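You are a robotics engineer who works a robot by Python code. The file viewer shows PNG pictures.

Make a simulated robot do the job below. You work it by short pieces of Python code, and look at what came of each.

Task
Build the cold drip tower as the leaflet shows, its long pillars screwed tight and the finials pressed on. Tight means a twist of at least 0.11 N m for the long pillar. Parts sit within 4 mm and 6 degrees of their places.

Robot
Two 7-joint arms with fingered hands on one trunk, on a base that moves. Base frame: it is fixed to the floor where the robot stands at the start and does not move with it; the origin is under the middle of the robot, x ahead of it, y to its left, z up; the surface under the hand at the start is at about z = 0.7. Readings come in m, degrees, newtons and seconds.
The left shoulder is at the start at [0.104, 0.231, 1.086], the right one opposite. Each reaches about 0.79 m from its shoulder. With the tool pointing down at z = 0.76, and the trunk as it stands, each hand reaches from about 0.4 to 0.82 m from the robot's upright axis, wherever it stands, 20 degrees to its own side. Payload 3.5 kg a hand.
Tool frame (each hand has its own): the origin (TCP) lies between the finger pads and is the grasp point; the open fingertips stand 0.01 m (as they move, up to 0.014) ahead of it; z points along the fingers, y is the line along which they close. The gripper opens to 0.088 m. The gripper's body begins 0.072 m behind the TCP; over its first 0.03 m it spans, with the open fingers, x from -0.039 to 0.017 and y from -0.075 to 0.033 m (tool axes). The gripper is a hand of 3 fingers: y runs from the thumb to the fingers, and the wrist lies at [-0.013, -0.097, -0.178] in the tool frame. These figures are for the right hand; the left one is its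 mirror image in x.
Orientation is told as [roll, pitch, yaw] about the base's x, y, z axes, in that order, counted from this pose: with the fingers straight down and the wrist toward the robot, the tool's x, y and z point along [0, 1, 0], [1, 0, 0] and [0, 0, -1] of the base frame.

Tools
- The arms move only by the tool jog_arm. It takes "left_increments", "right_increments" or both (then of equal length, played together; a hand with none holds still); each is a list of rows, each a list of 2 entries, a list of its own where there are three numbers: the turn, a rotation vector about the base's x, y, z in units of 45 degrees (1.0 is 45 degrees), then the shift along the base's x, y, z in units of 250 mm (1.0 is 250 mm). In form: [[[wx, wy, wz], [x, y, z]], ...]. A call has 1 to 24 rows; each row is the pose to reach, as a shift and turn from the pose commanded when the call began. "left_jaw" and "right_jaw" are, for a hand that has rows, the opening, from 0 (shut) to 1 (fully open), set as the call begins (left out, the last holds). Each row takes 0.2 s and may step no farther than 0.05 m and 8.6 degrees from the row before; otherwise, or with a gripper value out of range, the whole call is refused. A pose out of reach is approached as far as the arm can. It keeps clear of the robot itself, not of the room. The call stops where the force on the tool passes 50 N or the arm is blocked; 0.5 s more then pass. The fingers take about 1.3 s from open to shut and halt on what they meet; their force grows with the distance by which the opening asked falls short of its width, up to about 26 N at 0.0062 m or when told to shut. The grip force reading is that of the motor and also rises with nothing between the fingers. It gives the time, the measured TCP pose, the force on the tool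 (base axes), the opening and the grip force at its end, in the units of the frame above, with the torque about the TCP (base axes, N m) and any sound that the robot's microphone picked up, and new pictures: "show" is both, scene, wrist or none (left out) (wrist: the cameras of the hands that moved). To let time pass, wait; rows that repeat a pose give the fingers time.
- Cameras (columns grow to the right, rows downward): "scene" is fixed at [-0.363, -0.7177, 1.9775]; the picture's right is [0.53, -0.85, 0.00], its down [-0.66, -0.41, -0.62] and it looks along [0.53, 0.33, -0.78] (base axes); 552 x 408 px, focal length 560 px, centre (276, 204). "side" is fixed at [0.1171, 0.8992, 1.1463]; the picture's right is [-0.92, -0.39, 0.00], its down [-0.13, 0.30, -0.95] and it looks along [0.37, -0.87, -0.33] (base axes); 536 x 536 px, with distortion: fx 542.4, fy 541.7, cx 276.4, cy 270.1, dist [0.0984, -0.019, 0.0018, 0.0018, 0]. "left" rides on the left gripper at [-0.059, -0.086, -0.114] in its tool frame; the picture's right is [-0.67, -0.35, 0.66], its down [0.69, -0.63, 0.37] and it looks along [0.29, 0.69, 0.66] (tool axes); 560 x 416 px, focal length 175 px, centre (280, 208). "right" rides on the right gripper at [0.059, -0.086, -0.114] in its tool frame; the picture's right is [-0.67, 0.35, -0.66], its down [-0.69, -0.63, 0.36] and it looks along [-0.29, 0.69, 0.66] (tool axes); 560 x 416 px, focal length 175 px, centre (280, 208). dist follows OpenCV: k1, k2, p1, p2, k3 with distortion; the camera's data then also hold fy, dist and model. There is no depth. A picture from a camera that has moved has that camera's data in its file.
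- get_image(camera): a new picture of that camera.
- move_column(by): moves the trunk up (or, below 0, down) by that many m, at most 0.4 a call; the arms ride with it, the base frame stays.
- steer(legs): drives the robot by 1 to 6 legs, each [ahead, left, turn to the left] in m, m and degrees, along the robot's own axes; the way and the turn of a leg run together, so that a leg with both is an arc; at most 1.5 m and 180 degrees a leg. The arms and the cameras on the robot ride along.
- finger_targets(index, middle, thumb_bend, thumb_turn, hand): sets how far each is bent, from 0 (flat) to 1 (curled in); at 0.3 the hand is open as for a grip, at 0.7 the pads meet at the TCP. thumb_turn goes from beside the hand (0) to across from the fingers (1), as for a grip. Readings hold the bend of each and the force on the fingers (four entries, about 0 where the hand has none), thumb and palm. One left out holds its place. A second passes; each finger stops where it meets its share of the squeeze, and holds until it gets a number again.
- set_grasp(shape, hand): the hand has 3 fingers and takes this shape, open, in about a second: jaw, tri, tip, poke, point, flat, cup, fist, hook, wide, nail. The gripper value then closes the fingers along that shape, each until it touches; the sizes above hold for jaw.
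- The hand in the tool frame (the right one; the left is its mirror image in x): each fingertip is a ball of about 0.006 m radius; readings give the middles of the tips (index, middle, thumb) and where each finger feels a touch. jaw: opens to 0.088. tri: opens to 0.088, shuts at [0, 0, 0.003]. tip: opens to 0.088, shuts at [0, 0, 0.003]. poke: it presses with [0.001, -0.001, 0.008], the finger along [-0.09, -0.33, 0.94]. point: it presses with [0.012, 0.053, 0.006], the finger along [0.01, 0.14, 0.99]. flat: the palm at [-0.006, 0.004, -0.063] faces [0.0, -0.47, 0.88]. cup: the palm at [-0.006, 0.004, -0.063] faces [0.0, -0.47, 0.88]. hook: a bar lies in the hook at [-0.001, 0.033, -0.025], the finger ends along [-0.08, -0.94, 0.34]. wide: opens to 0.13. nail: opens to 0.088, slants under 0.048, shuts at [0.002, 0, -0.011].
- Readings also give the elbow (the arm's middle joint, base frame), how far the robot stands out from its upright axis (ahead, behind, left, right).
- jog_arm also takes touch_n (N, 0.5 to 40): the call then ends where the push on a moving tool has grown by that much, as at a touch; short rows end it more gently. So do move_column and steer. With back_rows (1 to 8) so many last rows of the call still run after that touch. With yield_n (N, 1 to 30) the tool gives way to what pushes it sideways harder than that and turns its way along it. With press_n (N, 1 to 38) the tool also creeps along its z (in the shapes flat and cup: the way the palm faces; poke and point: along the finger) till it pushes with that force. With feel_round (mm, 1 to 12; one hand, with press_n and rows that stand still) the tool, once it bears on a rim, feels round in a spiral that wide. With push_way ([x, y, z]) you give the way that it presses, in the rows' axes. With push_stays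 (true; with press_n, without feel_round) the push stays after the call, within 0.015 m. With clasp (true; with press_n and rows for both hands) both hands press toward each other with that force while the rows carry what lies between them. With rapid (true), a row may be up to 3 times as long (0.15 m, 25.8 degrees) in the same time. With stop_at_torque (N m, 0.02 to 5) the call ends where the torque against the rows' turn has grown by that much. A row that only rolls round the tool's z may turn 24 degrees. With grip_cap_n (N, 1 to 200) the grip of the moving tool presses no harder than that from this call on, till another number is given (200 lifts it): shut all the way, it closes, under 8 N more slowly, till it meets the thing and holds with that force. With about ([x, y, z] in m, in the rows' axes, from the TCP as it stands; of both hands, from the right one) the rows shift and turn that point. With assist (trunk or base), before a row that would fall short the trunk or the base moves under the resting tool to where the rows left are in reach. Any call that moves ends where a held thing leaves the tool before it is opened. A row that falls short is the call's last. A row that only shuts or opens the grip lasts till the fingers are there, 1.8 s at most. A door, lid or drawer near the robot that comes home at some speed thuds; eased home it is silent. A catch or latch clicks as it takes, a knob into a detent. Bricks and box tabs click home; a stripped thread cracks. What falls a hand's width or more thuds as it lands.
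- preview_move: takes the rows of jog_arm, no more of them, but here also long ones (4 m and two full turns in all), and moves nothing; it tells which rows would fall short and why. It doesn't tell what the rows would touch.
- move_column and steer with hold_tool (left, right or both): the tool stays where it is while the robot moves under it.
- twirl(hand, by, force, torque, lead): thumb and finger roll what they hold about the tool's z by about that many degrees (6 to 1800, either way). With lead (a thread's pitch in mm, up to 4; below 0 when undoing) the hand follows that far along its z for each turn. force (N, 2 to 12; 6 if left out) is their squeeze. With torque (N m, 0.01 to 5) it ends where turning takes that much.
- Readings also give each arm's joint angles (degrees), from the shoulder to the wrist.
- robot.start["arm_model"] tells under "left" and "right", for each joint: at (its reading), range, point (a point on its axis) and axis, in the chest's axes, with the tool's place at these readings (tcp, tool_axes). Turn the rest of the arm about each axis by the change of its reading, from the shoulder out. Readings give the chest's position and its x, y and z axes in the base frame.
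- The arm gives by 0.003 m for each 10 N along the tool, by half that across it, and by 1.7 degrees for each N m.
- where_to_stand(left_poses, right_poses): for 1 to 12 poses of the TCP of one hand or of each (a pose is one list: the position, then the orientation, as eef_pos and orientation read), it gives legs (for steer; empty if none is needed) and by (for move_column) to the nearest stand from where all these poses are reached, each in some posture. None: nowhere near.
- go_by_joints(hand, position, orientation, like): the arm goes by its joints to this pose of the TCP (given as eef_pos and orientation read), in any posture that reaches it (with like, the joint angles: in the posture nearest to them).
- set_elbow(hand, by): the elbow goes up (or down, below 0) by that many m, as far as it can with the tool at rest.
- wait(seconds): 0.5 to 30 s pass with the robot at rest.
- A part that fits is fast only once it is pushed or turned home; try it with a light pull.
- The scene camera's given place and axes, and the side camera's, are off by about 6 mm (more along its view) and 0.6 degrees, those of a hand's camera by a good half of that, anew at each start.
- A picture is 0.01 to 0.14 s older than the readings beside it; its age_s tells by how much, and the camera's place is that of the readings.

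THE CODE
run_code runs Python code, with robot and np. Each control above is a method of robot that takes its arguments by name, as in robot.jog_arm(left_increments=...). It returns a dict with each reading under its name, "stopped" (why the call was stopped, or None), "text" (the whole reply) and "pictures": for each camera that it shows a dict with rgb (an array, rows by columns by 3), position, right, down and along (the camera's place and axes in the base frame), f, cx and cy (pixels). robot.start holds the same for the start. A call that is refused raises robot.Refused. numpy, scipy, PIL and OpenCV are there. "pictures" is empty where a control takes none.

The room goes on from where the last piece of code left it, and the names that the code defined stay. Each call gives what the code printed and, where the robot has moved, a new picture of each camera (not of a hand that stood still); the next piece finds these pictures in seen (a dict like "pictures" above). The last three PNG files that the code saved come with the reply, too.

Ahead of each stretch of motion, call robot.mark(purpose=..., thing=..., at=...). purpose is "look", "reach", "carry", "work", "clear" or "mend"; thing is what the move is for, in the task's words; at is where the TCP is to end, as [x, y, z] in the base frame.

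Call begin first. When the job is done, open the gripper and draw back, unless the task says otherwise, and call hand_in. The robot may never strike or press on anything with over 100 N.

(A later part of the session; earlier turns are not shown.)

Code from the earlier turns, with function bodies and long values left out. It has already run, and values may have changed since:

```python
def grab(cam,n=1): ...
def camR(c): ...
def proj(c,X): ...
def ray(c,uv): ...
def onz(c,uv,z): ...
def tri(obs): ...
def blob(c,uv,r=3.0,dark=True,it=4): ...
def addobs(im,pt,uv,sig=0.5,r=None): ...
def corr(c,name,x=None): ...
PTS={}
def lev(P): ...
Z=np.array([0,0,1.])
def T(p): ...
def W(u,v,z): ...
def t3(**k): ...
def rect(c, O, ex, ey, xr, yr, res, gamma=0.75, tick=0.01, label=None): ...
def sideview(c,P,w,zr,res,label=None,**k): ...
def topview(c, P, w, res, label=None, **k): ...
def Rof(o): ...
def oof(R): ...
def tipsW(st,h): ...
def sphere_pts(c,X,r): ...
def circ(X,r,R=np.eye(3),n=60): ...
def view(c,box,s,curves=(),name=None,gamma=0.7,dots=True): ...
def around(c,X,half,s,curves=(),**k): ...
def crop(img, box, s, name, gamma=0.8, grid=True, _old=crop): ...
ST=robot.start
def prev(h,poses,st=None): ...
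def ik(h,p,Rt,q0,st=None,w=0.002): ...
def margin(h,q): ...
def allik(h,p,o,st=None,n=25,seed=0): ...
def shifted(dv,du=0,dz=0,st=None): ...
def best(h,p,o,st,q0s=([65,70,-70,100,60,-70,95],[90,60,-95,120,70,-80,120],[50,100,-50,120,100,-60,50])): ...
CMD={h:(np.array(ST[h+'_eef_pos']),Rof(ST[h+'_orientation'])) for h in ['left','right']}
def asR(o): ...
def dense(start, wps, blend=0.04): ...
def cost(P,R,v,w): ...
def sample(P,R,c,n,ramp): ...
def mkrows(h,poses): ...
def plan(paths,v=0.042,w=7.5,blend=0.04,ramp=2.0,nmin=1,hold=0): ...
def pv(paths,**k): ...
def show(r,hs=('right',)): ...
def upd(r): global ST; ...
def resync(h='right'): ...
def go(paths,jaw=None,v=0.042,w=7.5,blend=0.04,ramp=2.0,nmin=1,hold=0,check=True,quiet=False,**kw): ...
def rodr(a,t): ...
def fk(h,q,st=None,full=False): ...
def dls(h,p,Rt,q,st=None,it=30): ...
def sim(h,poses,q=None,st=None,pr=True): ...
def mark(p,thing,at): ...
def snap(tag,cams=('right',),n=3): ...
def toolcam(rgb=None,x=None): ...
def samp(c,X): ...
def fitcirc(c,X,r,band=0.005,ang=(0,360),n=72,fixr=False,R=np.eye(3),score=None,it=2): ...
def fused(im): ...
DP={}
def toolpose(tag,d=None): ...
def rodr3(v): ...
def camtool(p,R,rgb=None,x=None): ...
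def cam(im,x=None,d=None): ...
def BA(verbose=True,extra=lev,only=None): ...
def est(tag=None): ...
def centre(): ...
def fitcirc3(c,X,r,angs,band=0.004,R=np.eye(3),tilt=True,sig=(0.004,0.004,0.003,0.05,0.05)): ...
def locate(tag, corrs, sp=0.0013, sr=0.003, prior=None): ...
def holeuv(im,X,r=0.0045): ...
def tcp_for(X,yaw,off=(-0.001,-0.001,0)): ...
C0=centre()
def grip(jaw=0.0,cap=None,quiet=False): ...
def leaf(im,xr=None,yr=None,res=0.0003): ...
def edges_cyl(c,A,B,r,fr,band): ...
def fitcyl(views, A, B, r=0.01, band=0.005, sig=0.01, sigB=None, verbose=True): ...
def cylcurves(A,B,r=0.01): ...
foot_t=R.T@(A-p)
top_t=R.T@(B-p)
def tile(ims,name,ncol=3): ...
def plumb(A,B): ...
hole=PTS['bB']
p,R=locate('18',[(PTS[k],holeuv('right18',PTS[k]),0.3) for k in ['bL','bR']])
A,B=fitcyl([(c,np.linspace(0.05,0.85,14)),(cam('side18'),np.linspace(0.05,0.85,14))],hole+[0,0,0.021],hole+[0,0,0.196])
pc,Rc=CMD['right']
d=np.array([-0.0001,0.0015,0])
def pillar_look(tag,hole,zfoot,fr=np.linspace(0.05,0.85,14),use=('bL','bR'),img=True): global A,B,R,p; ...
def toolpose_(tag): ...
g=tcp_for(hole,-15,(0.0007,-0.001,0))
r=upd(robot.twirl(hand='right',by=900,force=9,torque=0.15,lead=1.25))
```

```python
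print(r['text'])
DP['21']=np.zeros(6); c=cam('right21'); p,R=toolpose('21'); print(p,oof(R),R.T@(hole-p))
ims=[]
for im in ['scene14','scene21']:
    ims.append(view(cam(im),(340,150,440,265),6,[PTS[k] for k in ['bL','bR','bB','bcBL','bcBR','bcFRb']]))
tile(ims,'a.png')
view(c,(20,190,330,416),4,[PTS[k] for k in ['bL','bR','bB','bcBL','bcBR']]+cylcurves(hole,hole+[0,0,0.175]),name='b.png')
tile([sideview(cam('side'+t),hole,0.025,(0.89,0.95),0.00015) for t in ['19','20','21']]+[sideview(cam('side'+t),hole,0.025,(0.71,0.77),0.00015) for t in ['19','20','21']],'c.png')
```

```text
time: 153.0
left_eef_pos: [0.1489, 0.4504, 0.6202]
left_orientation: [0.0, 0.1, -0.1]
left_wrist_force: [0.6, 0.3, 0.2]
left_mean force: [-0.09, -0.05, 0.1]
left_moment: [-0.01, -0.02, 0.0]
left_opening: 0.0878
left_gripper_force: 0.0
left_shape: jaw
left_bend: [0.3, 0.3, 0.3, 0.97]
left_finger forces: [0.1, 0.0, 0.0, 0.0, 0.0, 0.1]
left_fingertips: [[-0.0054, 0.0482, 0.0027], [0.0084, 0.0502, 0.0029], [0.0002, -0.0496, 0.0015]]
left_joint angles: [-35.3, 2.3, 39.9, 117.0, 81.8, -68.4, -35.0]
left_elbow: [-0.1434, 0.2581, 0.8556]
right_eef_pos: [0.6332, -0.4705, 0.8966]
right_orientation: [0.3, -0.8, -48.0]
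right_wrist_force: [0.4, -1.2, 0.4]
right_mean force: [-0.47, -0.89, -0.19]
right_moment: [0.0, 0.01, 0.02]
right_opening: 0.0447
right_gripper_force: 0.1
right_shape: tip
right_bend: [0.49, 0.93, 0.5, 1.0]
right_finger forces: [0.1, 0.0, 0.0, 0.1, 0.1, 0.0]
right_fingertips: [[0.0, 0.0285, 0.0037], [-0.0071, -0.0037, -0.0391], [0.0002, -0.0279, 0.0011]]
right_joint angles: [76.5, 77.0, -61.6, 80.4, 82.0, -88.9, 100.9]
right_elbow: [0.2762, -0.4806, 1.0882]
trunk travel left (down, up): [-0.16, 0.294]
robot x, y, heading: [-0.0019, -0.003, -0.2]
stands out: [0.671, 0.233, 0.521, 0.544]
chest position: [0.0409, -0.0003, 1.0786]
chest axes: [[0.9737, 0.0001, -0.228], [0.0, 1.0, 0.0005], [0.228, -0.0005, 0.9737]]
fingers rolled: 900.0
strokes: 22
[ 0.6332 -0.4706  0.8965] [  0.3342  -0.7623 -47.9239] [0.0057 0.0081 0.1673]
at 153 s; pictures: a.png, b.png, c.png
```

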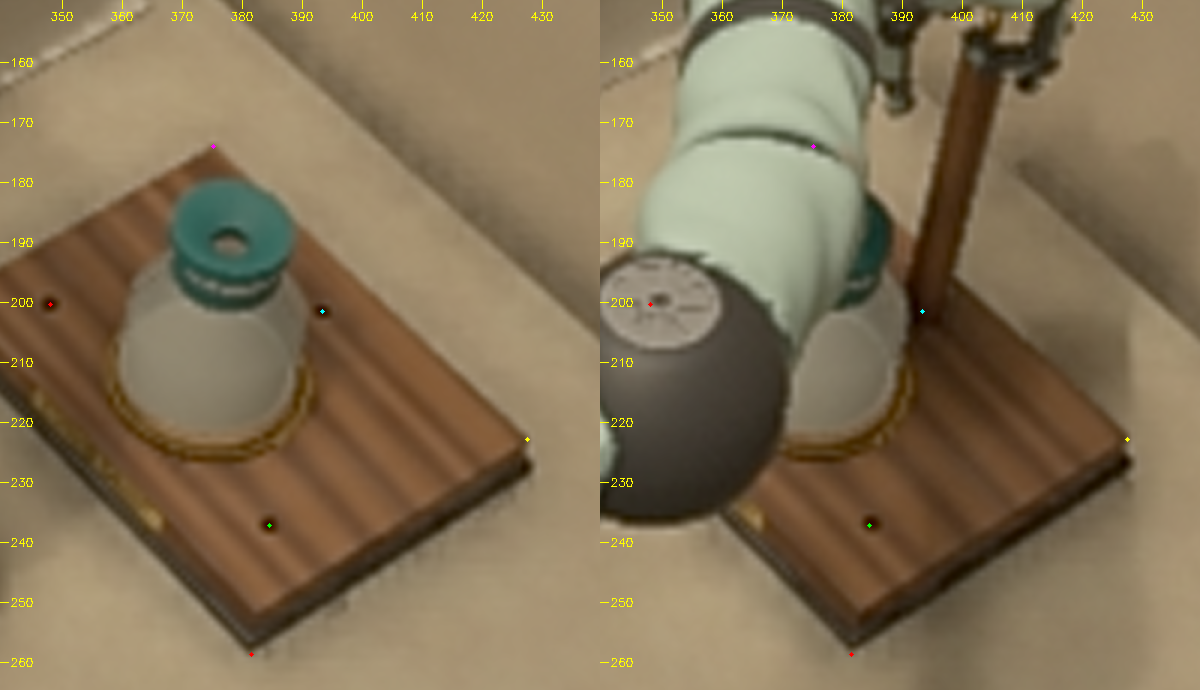

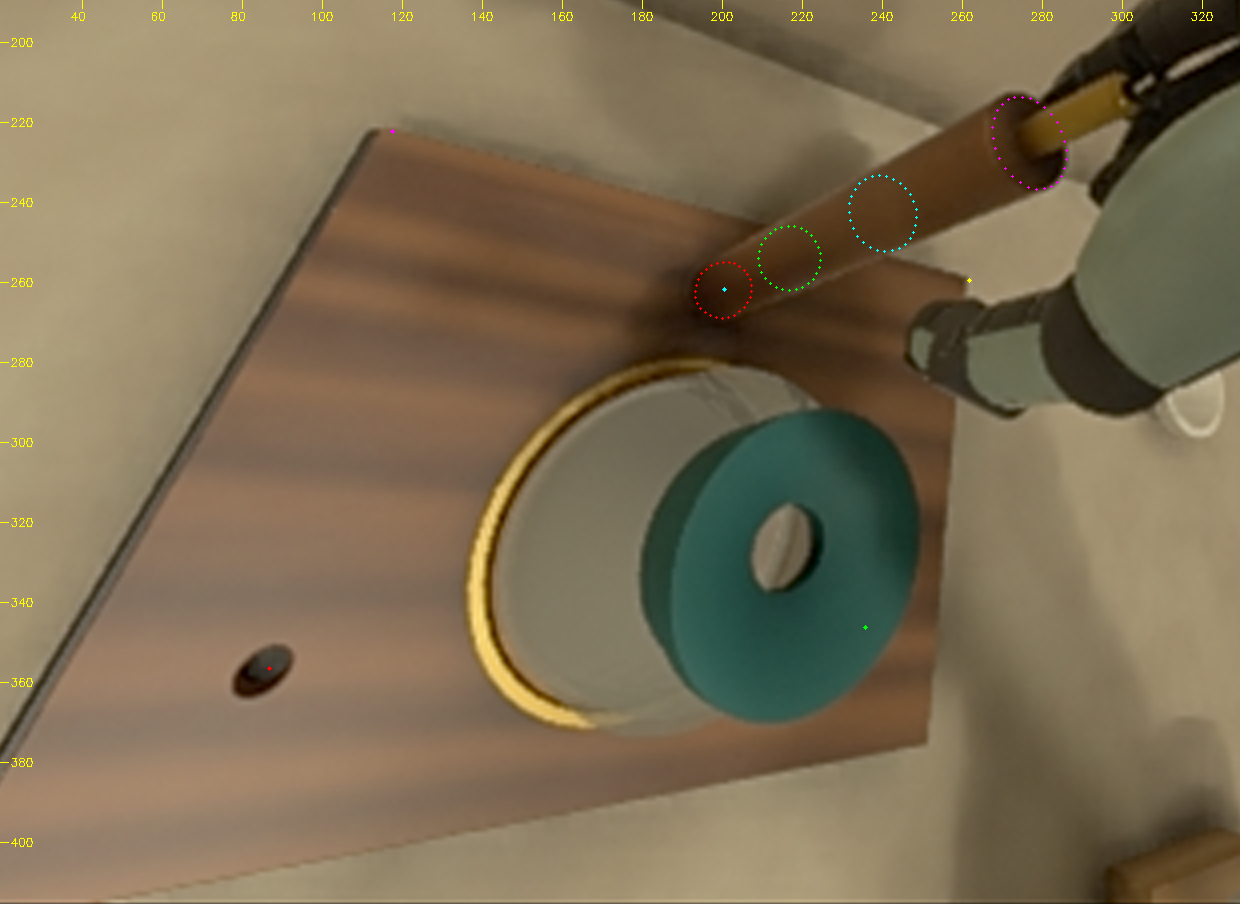

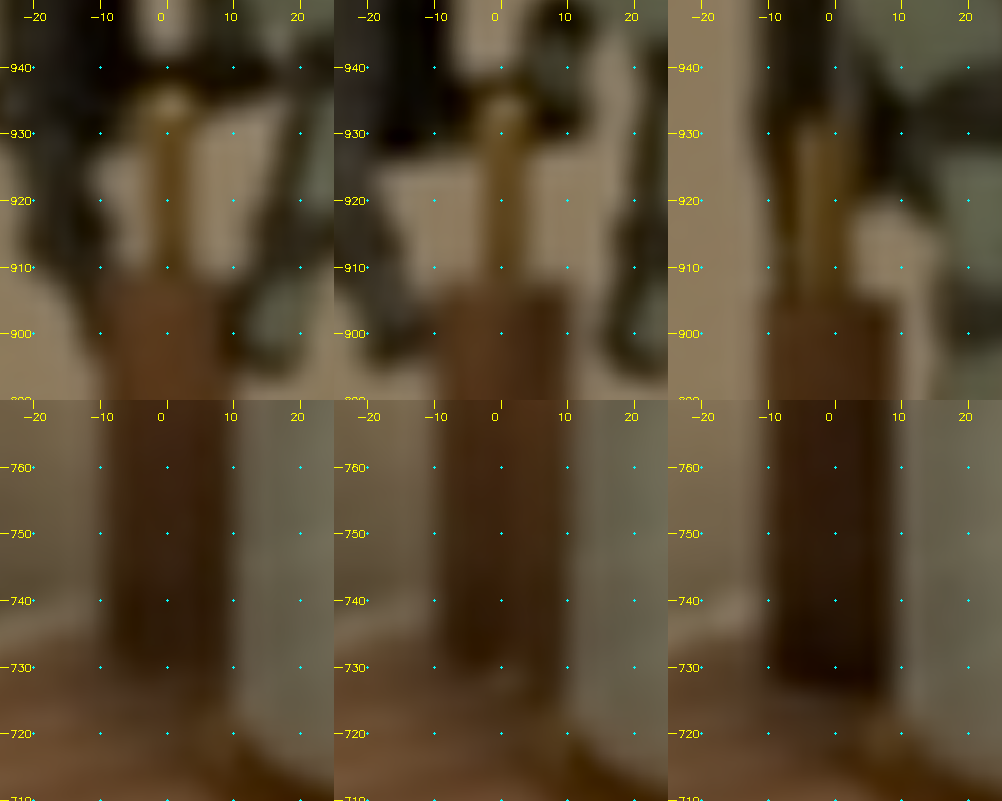

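```python
uvL=holeuv('right21',PTS['bL'])
p,R=locate('21',[(PTS['bL'],uvL,0.3),(PTS['bcBR'],np.array([261.2,259.0]),0.7)])
A,B=fitcyl([(cam('right21'),np.linspace(0.05,0.85,14)),(cam('side21'),np.linspace(0.05,0.85,14)),(cam('scene21'),np.linspace(0.3,0.85,10))],hole,hole+[0,0,0.175]); print(A-hole,B-hole)
CMD['right']=(p,R)
g=tcp_for(B,-15,(0.0005,-0.0012,0)); g[2]=0.899
mark('mend','long pillar',g)
r=go([(g,-15)],v=0.004,w=6,ramp=1.5,hold=1,jaw=0.42)
snap('22',('right',),2)
p,R=locate('22',[(PTS[k],holeuv('right22',PTS[k]),0.3) for k in ['bL','bR']]); print('pillar in tool',R.T@(B-p))
view(cam('right22'),(180,190,320,300),6,cylcurves(A,B),name='a.png')
```

```text
locate 21 [ 0.633  -0.4715  0.8965] [  0.3   -0.79 -47.97] shift [-0.2 -0.9  0. ] res [ 0.  -0.   0.3  0.5]
cyl foot [ 0.6457 -0.473   0.7294] top [ 0.6448 -0.4728  0.9044] sd [0.31 0.58 0.19 0.43] dr [0.6 0.1 0.2] n [28, 28, 20] med 0.34
[0.0006 0.0007 0.    ] [-0.0003  0.001   0.175 ]
t 154.9 stopped: None
right pos [0.6448, -0.4742, 0.8978] T [ 0.7809 -0.1757  0.8978] ori [0.3, -0.3, -14.9] | cmd [ 0.6459 -0.4736  0.899 ] [  0.   0. -15.]
  F [0.2, -0.1, -0.7] M [-0.01, 0.0, 0.0] open 0.0379 grip 0.1 ff [0.1, 0.4, 0.1, 0.0, 0.0, 0.0] bend [0.53, 0.92, 0.52, 1.0]
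  tips [[-0.0002, 0.0249, 0.0024], [-0.0083, -0.0036, -0.039], [0.0006, -0.0252, 0.0017]] q [70.6, 79.6, -54.6, 75.0, 90.0, -65.7, 50.7] elbow [0.2604, -0.4907, 1.0817]
  > right joints allow a turn about the tool's z of: [90.0, -60.0]
locate 22 [ 0.6453 -0.4746  0.898 ] [  0.28  -0.34 -15.19] shift [-0.5 -1.  -0. ] res [ 0.1 -0.1 -0.1  0.1]
pillar in tool [ 0.0016 -0.0009 -0.0063]
at 155 s; pictures: scene, right, side, a.png
```

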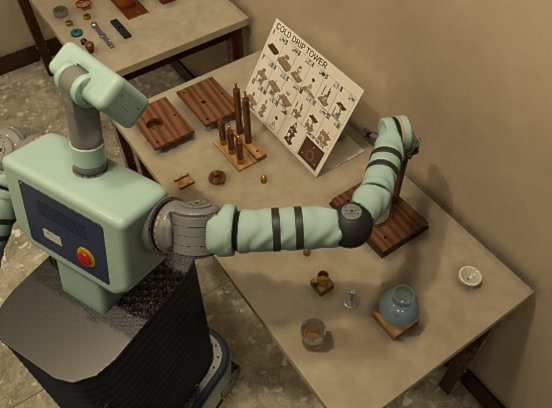

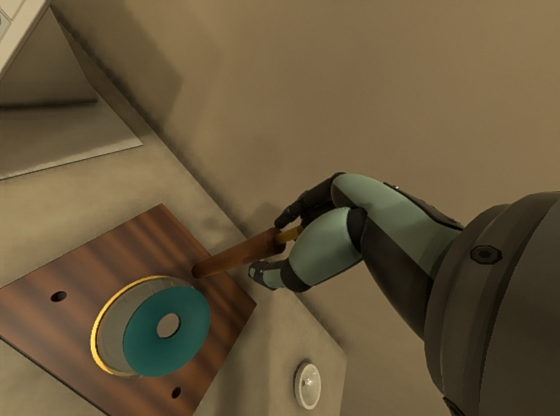

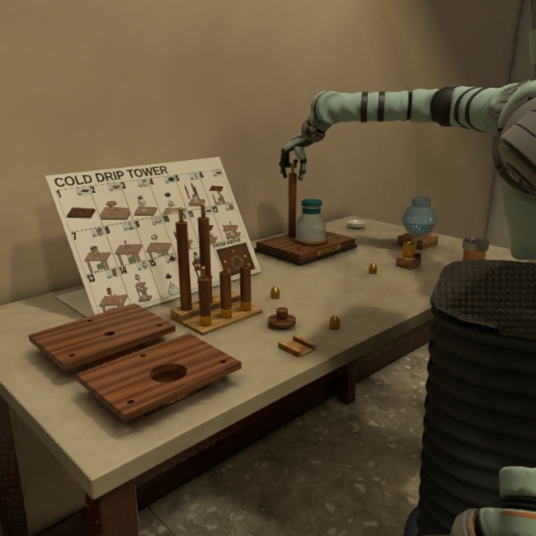

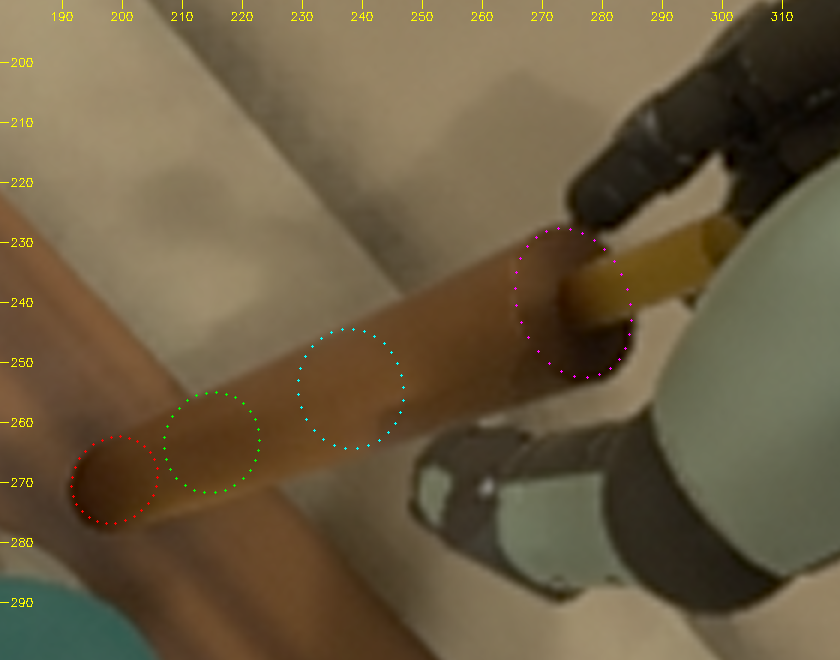

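```python
mark('work','long pillar',g)
r=grip(0,200)
def turn(deg,axis_pt,step=2.5,**kw):
    pc,Rc=CMD['right']; n=int(np.ceil(abs(deg)/step)); poses=[]
    for k in range(1,n+1):
        Q=rodr3(Z*np.radians(deg*k/n)); poses.append((axis_pt+Q@(pc-axis_pt),Q@Rc))
    r=upd(robot.jog_arm(right_increments=mkrows('right',poses),**kw)); CMD['right']=poses[-1]
    if r['stopped']: resync()
    show(r); return r
pc,Rc=CMD['right']
r=turn(-30,pc+Rc@np.array([0.001,-0.001,0]),stop_at_torque=0.16)
```

```text
t 156.4 stopped: None
right pos [0.6467, -0.476, 0.8962] T [ 0.7833 -0.1766  0.8962] ori [0.3, -0.3, -15.0] | cmd [ 0.6459 -0.4736  0.899 ] [  0.   0. -15.]
  F [-0.6, -0.5, 1.6] M [0.02, -0.02, -0.03] open 0.0187 grip 14.4 ff [19.0, 0.4, 0.0, 0.0, 19.6, 0.0] bend [0.64, 0.94, 0.61, 1.0]
  tips [[0.0008, 0.0127, 0.0034], [-0.0086, -0.0026, -0.0409], [0.0007, -0.0149, 0.0016]] q [70.6, 79.6, -54.7, 75.0, 89.9, -65.8, 50.8] elbow [0.2587, -0.4907, 1.0838]
  > left_mean force: [0.17, -0.02, -0.12]
  > right_mean force: [0.13, -0.37, 0.13]
  > right_touch: [[0.001, 0.0098, 0.0027], -, [0.0001, -0.0119, 0.0025]]
  > right joints allow a turn about the tool's z of: [90.0, -60.0]
t 160.1 stopped: stopped in row 11 (right hand): the torque grew by the amount asked; the commanded pose is now the measured one
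right pos [0.6452, -0.4761, 0.8977] T [ 0.782  -0.1773  0.8977] ori [0.0, -0.4, -40.3] | cmd [ 0.6452 -0.4761  0.8977] [ -0.   -0.4 -40.3]
  F [-2.2, -2.7, -0.2] M [0.01, 0.02, 0.18] open 0.0144 grip 25.7 ff [22.7, 0.1, 0.0, 0.0, 25.7, 0.0] bend [0.65, 1.0, 0.61, 1.0]
  tips [[0.001, 0.0124, 0.0026], [-0.0079, -0.002, -0.0483], [-0.0033, -0.0141, 0.0017]] q [75.4, 76.1, -59.1, 76.4, 81.7, -83.0, 88.1] elbow [0.2807, -0.4787, 1.0836]
  > right_touch: [[0.0013, 0.0098, 0.0034], -, [-0.0006, -0.0109, 0.0018]]
  > right joints allow a turn about the tool's z of: [70.0, -90.0]
  > stopped in row 11 (right hand): the torque grew by the amount asked; the commanded pose is now the measured one
at 160 s; pictures: scene, right, side
```

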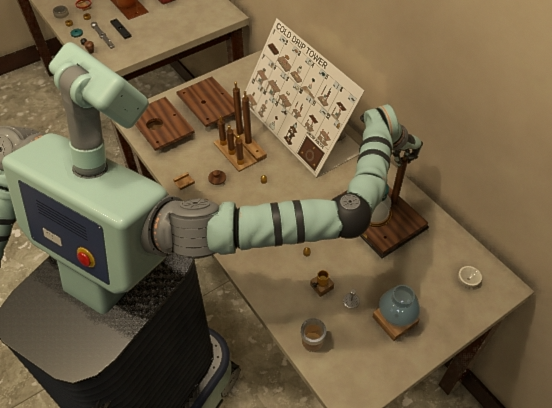

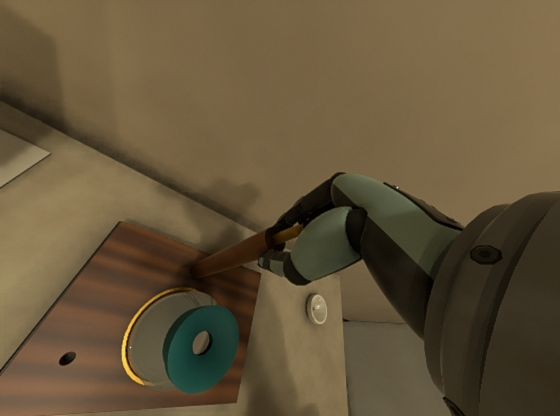

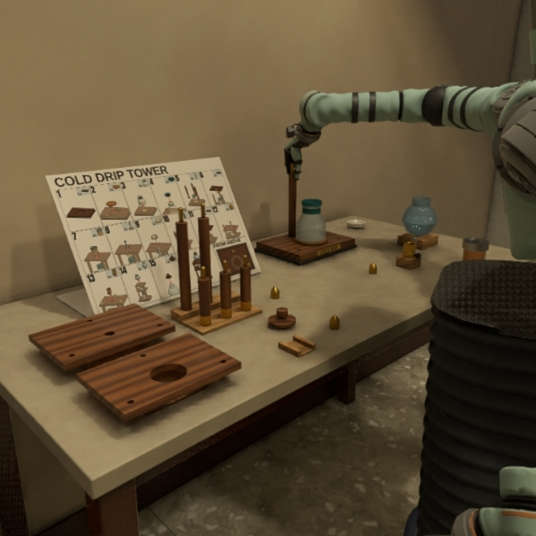

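```python
p0,R0_=CMD['right']
mark('clear','long pillar',p0+[0,0,0.07])
r=grip(0.5,quiet=True)
def reach_pillar(name,tag,yw=5,z=0.906,via=None):
    global p,R,g
    p0,R0_=CMD['right']
    g=tcp_for(PTS[name],yw,(0.0008,-0.0012,0)); g[2]=z
    mark('reach','long pillar',[g[0],g[1],0.8894])
    r=go([(np.r_[p0[:2],0.985],R0_,0.025),(np.r_[g[:2],0.99],yw,0.04),(g,yw)],jaw=0.45,hold=1)
    snap(tag,('right','side'),2); c=cam('right'+tag)
    p,R=locate(tag,[(PTS[k],holeuv('right'+tag,PTS[k]),0.3) for k in ['tR','tL','tB']])
    P3=PTS[name]
    A,B=fitcyl([(c,np.linspace(0.05,0.85,14)),(cam('side'+tag),np.linspace(0.5,0.92,10))],[*P3[:2],0.7195],[*P3[:2],0.8944],sig=0.002)
    print('top in tool',R.T@(B-p),'map',R.T@(P3-p)); view(c,(170,160,330,310),5,cylcurves(A,B),name='a.png')
    return A,B
A,B=reach_pillar('long2','23')
```

```text
t 166.7 stopped: None
right pos [0.6406, 0.0158, 0.9059] T [0.5805 0.2714 0.9059] ori [-0.3, 0.0, 4.5] | cmd [0.6404 0.0161 0.906 ] [0. 0. 5.]
  F [0.3, -0.5, -0.4] M [0.03, 0.01, 0.02] open 0.0387 grip 0.0 ff [0.0, 0.0, 0.0, 0.1, 0.0, 0.1] bend [0.52, 0.93, 0.5, 1.0]
  tips [[0.0, 0.0244, 0.0038], [-0.0079, -0.0027, -0.0387], [0.0003, -0.0264, 0.0023]] q [95.2, 28.4, -65.5, 76.5, 78.6, -93.2, 92.1] elbow [0.4032, -0.2538, 1.0654]
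  > right joints allow a turn about the tool's z of: [70.0, -90.0]
locate 23 [0.6402 0.0172 0.9067] [-0.19 -0.04  4.62] shift [-0.4  0.5  0.5] res [-0.  -0.1 -0.1  0.1  0.2 -0. ]
cyl foot [0.6417 0.0147 0.7195] top [0.6406 0.0159 0.8944] sd [1.08 0.69 0.55 0.39] dr [0.64 0.46] n [28, 20] med 0.3
top in tool [-0.0013  0.0003  0.0123] map [-0.0004 -0.0011 -0.0127]
at 167 s; pictures: scene, right, side, a.png
```

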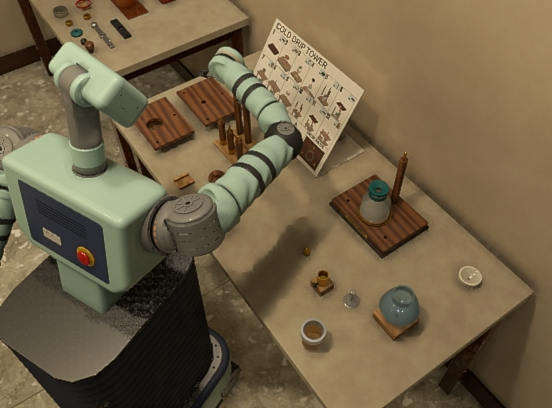

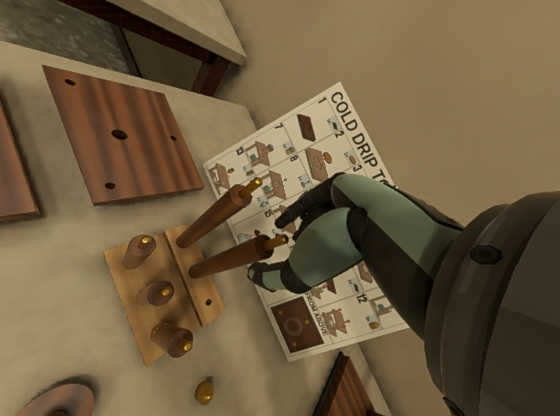

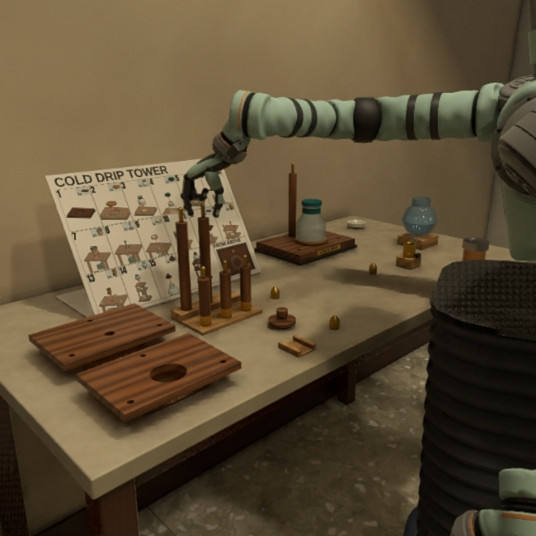

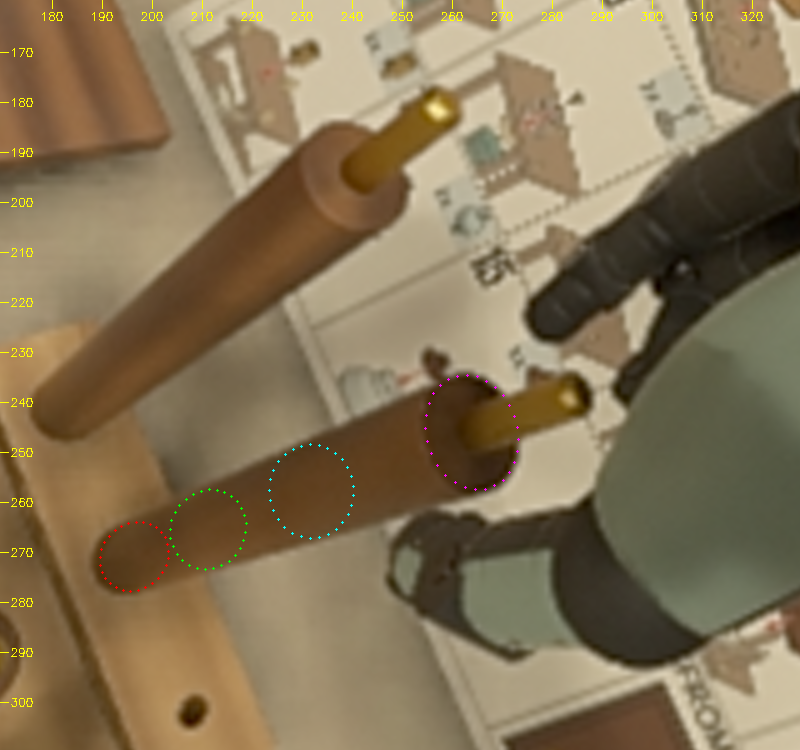

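```python
def take_and_carry(name,B,hole,yw,via,tag,use):
    global foot_t,top_t
    pc,Rc=CMD['right']
    Bm=0.6*B+0.4*PTS[name]; g=tcp_for(Bm,5,(0.0006,-0.0012,0))
    g[:2]+=0.5*(pc-p)[:2]; g[2]=0.889
    r=go([(g,5)],v=0.008,ramp=1,quiet=True)
    r=grip(0,10); assert 0.010<r['right_opening']<0.028
    tgt=tcp_for(hole,yw,(0,-0.003,0)); tgt[2]=hole[2]+0.022+0.170
    mark('carry','long pillar',tgt-[0,0,0.019])
    r=go([(g+[0,0,0.085],5,0.035)]+via+[(tgt+[0,0,0.05],yw,0.03),(tgt,yw)],v=0.035,hold=1)
    pillar_look(tag,hole,0.022,use=use)
hole=PTS['bR']
take_and_carry('long2',B,hole,0,[(W(0.615,-0.17,0.975),2,0.06)],'24',('bL',))
```

```text
t 169.4 stopped: None
right pos [0.6417, 0.0171, 0.8887] T [0.5809 0.2731 0.8887] ori [-0.4, 0.0, 4.5] | cmd [0.6414 0.0152 0.889 ] [0. 0. 5.]
  F [0.0, 0.4, 0.2] M [-0.01, 0.0, 0.01] open 0.0156 grip 4.3 ff [9.1, 0.1, 0.0, 0.1, 9.4, 0.0] bend [0.63, 0.96, 0.61, 1.0]
  tips [[-0.0004, 0.0123, 0.0028], [-0.0079, -0.0032, -0.0438], [0.0001, -0.0163, 0.0015]] q [93.6, 27.7, -66.2, 75.8, 76.3, -91.4, 91.7] elbow [0.4035, -0.2538, 1.056]
  > left_mean force: [-0.06, -0.16, -0.1]
  > right_mean force: [-0.18, -0.11, -0.08]
  > right_touch: [[-0.0003, 0.0093, 0.0031], -, [0.0002, -0.0126, 0.0026]]
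  > right joints allow a turn about the tool's z of: [60.0, -90.0]
t 174.8 stopped: None
right pos [0.5229, -0.5019, 0.9243] T [ 0.6803 -0.25    0.9243] ori [-0.1, 0.1, -0.3] | cmd [ 0.5228 -0.504   0.9212] [0. 0. 0.]
  F [1.1, -0.1, -0.8] M [-0.01, -0.03, -0.02] open 0.0133 grip 10.0 ff [9.3, 0.0, 0.0, 0.0, 9.6, 0.1] bend [0.63, 1.0, 0.62, 1.0]
  tips [[-0.0005, 0.0116, 0.004], [-0.0069, -0.0016, -0.0484], [0.0002, -0.0163, 0.0025]] q [53.1, 107.4, -50.0, 97.5, 110.6, -48.2, 25.1] elbow [0.142, -0.5243, 1.1565]
  > right_touch: [[0.0005, 0.0093, 0.004], -, [0.001, -0.0117, 0.0033]]
  > right joints allow a turn about the tool's z of: [100.0, -90.0]
locate 24 [ 0.5229 -0.5021  0.9235] [-0.04  0.15 -0.3 ] shift [-0.3 -0.4 -0.2] res [0. 0.]
cyl foot [ 0.5178 -0.5032  0.7512] top [ 0.5214 -0.5     0.9262] sd [0.4  0.42 0.42 0.43] dr [0.78 0.35] n [28, 28] med 0.28
tool [-0.0009 -0.0046  0.1723] [ 0.0021 -0.0015 -0.0027] foot-hole [-0.002   0.0008  0.022 ] top-hole [0.0016 0.004  0.197 ]
at 175 s; pictures: scene, right, side, a.png
```

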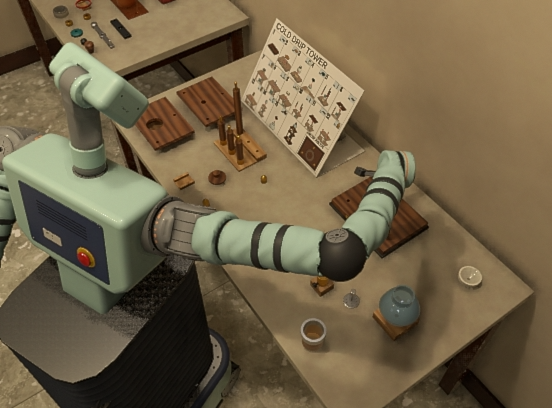

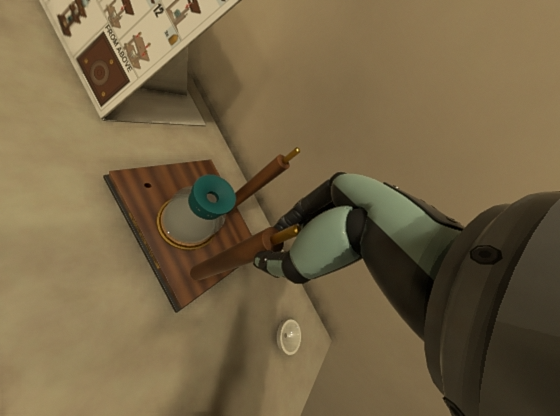

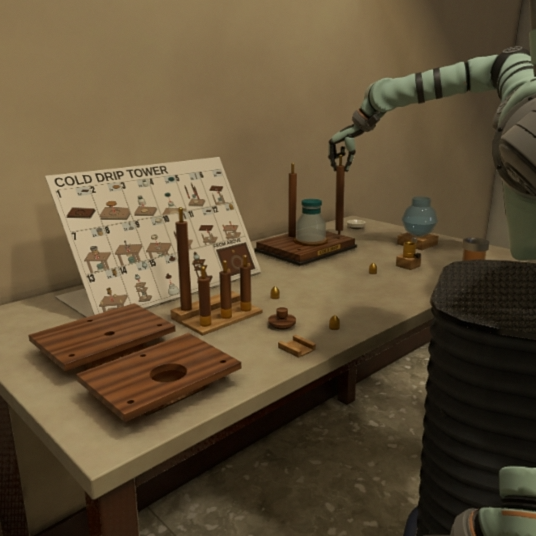

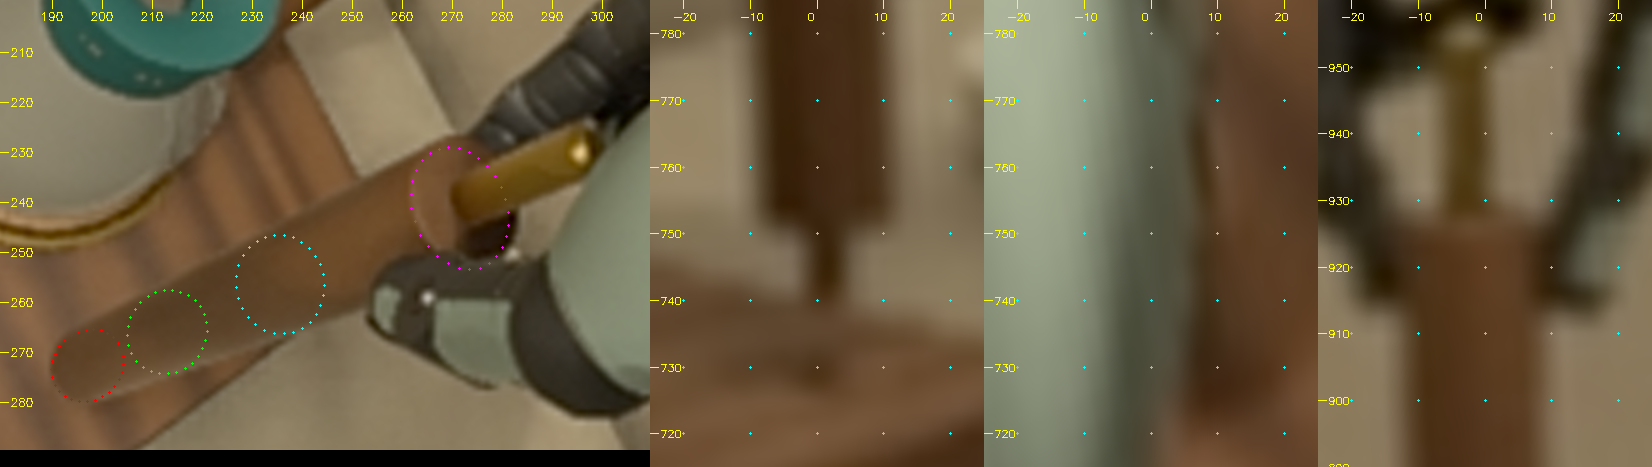

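```python
def insert_pillar(hole,tag,use,k=0.5):
    pc,Rc=CMD['right']; print('cmd-actual',pc-p)
    Q=plumb(A,B); Af=A+(B-A)*0.0
    pn=np.r_[(hole-Q@(Af-p))[:2],p[2]-0.005]
    CMD['right']=(k*pc+(1-k)*p,Rc); Rn=Q@Rc
    r=go([(pn,Rn),(pn+[0,0,-0.020],Rn)],v=0.003,w=0.8,ramp=0,blend=0.001,touch_n=3.5)
    pillar_look(tag,hole,ST['right_eef_pos'][2]-0.170-hole[2],use=use)
insert_pillar(hole,'25',('bL',))
```

```text
cmd-actual [-0.0001 -0.0019 -0.0023]
t 176.6 stopped: stopped in row 7 (right hand): the force on the tool changed by as much as was asked; the commanded pose now lies on the row's line, as far along as the tool got
right pos [0.5226, -0.5057, 0.9121] T [ 0.6816 -0.2536  0.9121] ori [1.0, -1.2, -0.3] | cmd [ 0.5226 -0.5057  0.9121] [ 1.  -1.2 -0.3]
  F [0.9, -0.3, 1.5] M [0.03, 0.02, 0.01] open 0.0133 grip 10.1 ff [9.6, 0.0, 0.0, 0.0, 10.0, 0.0] bend [0.63, 1.0, 0.62, 1.0]
  tips [[-0.0005, 0.0116, 0.004], [-0.0069, -0.0016, -0.0484], [0.0002, -0.0163, 0.0025]] q [51.1, 107.7, -51.0, 97.6, 110.6, -42.9, 22.6] elbow [0.1416, -0.5254, 1.1568]
  > right_touch: [[0.0002, 0.0082, 0.0043], -, [0.0014, -0.0122, 0.0033]]
  > right joints allow a turn about the tool's z of: [100.0, -90.0]
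  > stopped in row 7 (right hand): the force on the tool changed by as much as was asked; the commanded pose now lies on the row's line, as far along as the tool got
locate 25 [ 0.523  -0.5045  0.912 ] [ 1.04 -1.17 -0.26] shift [-0.   0.3  0.1] res [-0. -0.]
cyl foot [ 0.5226 -0.5035  0.7421] top [ 0.5207 -0.502   0.9171] sd [0.39 0.38 0.45 0.4 ] dr [0.8  0.32] n [28, 28] med 0.35
tool [-0.002  -0.0038  0.1698] [ 0.0026 -0.0021 -0.0051] foot-hole [0.0028 0.0006 0.0129] top-hole [0.0009 0.002  0.1879]
at 177 s; pictures: scene, right, side, a.png
```

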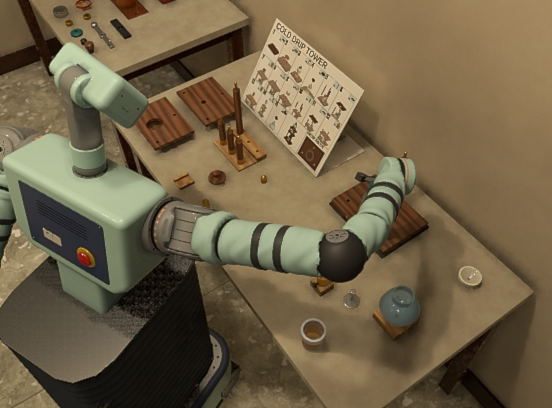

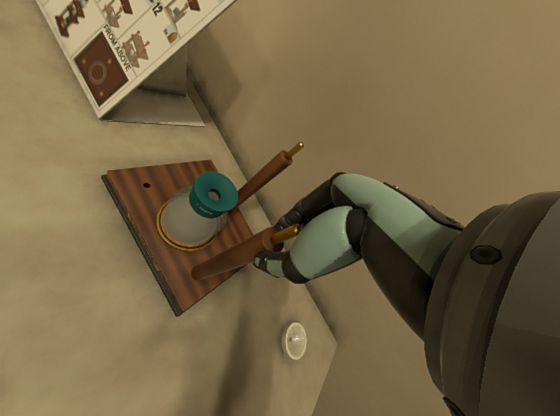

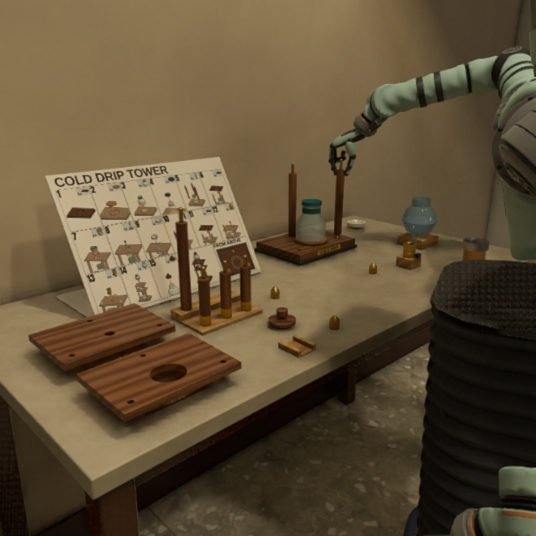

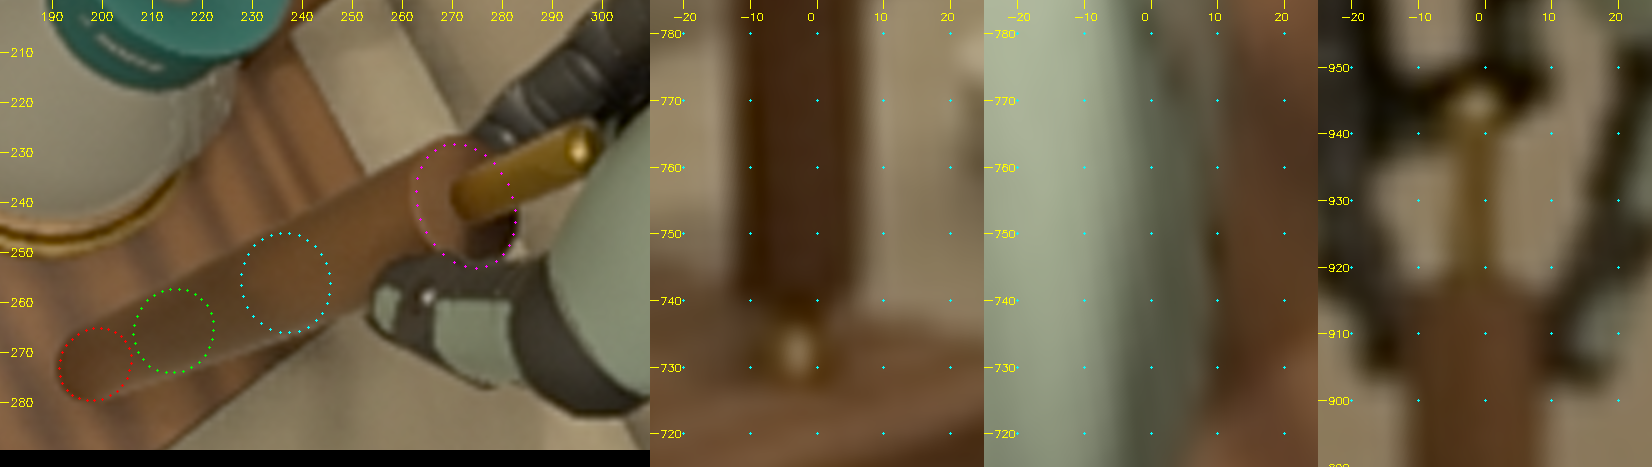

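```python
pc,Rc=CMD['right']; d=np.array([-0.0028,-0.0006,0])
r=go([(pc+[0,0,0.002],Rc),(pc+d+[0,0,0.002],Rc),(pc+d+[0,0,-0.014],Rc)],v=0.002,ramp=0,blend=0.0008,touch_n=3.5)
pillar_look('26',hole,ST['right_eef_pos'][2]-0.170-hole[2],use=('bL',))
```

```text
t 178.3 stopped: stopped in row 6 (right hand): the force on the tool changed by as much as was asked; the commanded pose now lies on the row's line, as far along as the tool got
right pos [0.5201, -0.5048, 0.9123] T [ 0.6789 -0.2538  0.9123] ori [1.0, -1.2, -0.3] | cmd [ 0.5201 -0.5048  0.9123] [ 1.  -1.2 -0.3]
  F [0.3, -0.4, 1.1] M [0.0, 0.02, 0.02] open 0.0129 grip 10.2 ff [9.8, 0.0, 0.1, 0.1, 10.1, 0.0] bend [0.63, 1.0, 0.62, 1.0]
  tips [[-0.0005, 0.0116, 0.004], [-0.0069, -0.0016, -0.0484], [0.0002, -0.0163, 0.0025]] q [50.7, 108.3, -51.1, 97.8, 111.1, -42.4, 22.0] elbow [0.1383, -0.5248, 1.1607]
  > right_touch: [[0.0006, 0.009, 0.004], -, [0.0008, -0.0117, 0.0028]]
  > right joints allow a turn about the tool's z of: [100.0, -90.0]
  > stopped in row 6 (right hand): the force on the tool changed by as much as was asked; the commanded pose now lies on the row's line, as far along as the tool got
locate 26 [ 0.5201 -0.5057  0.9118] [ 1.03 -1.2  -0.29] shift [ 0.  -0.7 -0.2] res [0. 0.]
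cyl foot [ 0.5194 -0.504   0.7423] top [ 0.5189 -0.5034  0.9173] sd [0.38 0.37 0.42 0.41] dr [0.81 0.39] n [28, 28] med 0.29
tool [-0.0013 -0.0043  0.1695] [ 0.0024 -0.0012 -0.0055] foot-hole [-0.0005  0.      0.0131] top-hole [-0.001   0.0006  0.1881]
at 178 s; pictures: scene, side, a.png
```

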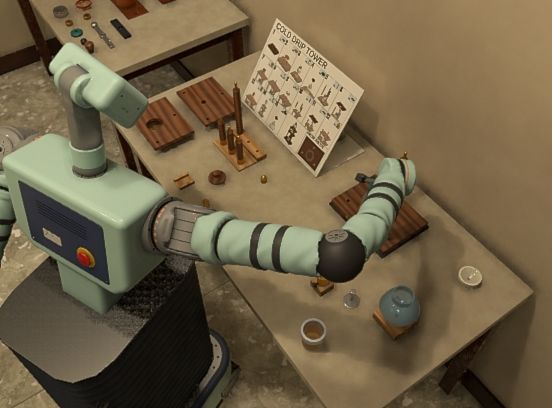

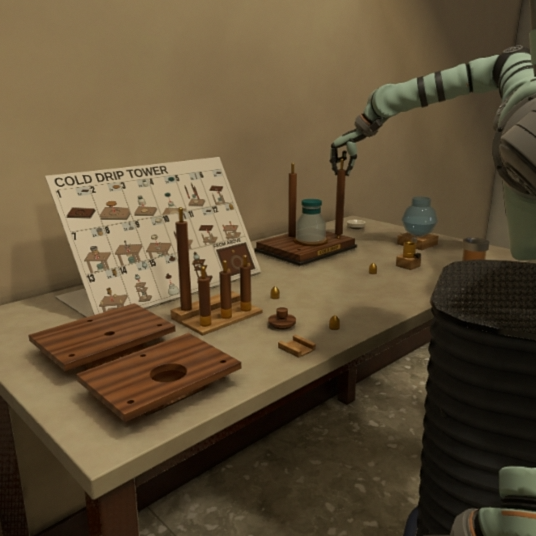

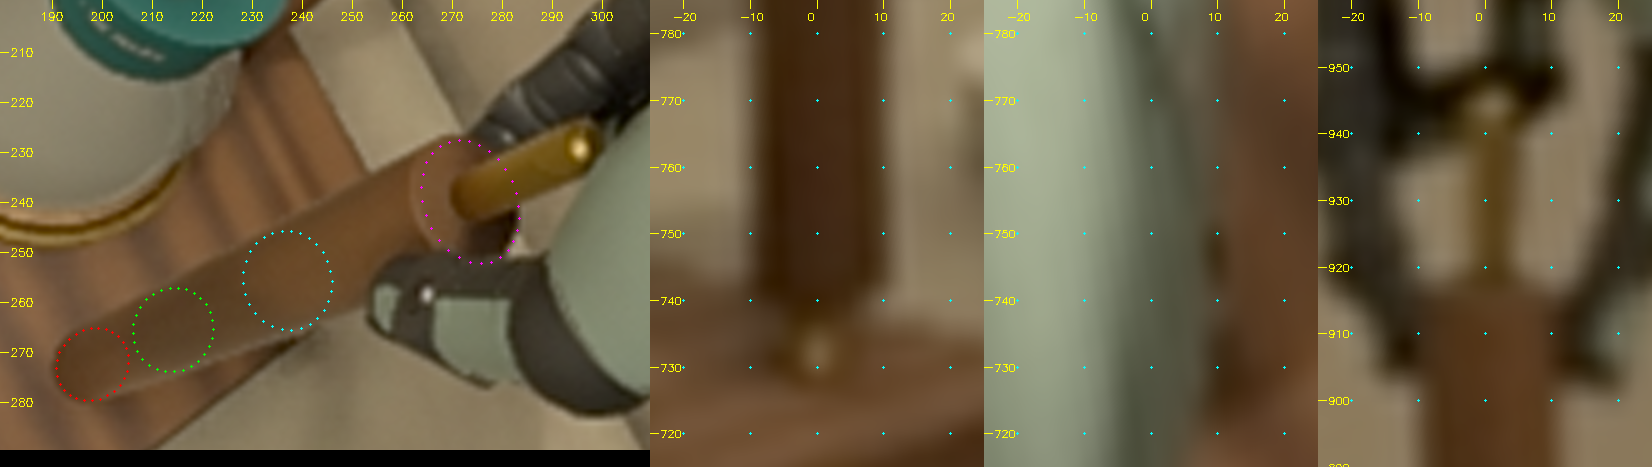

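```python
c=cam('right26')
cu=[PTS[k] for k in ['bL','bR','bcFLb','bcFRb','bcBL']]+[circ(PTS['bR'],0.0045),circ(A,0.01),circ(C0+[0,0,0.003],0.047),PTS['bB']+[0.0,0.0005,0.2]]
tile([view(c,(95,135,315,325),5,cu),view(c,(175,250,225,300),14,[])],'a.png')
ims=[view(cam('right'+t),(178,255,222,295),10,[circ(PTS[k],0.0045)]) for t,k in [('18','bB'),('19','bB'),('24','bR'),('26','bR')]]
tile(ims,'b.png',4)
```

```text
at 178 s; pictures: a.png, b.png
```

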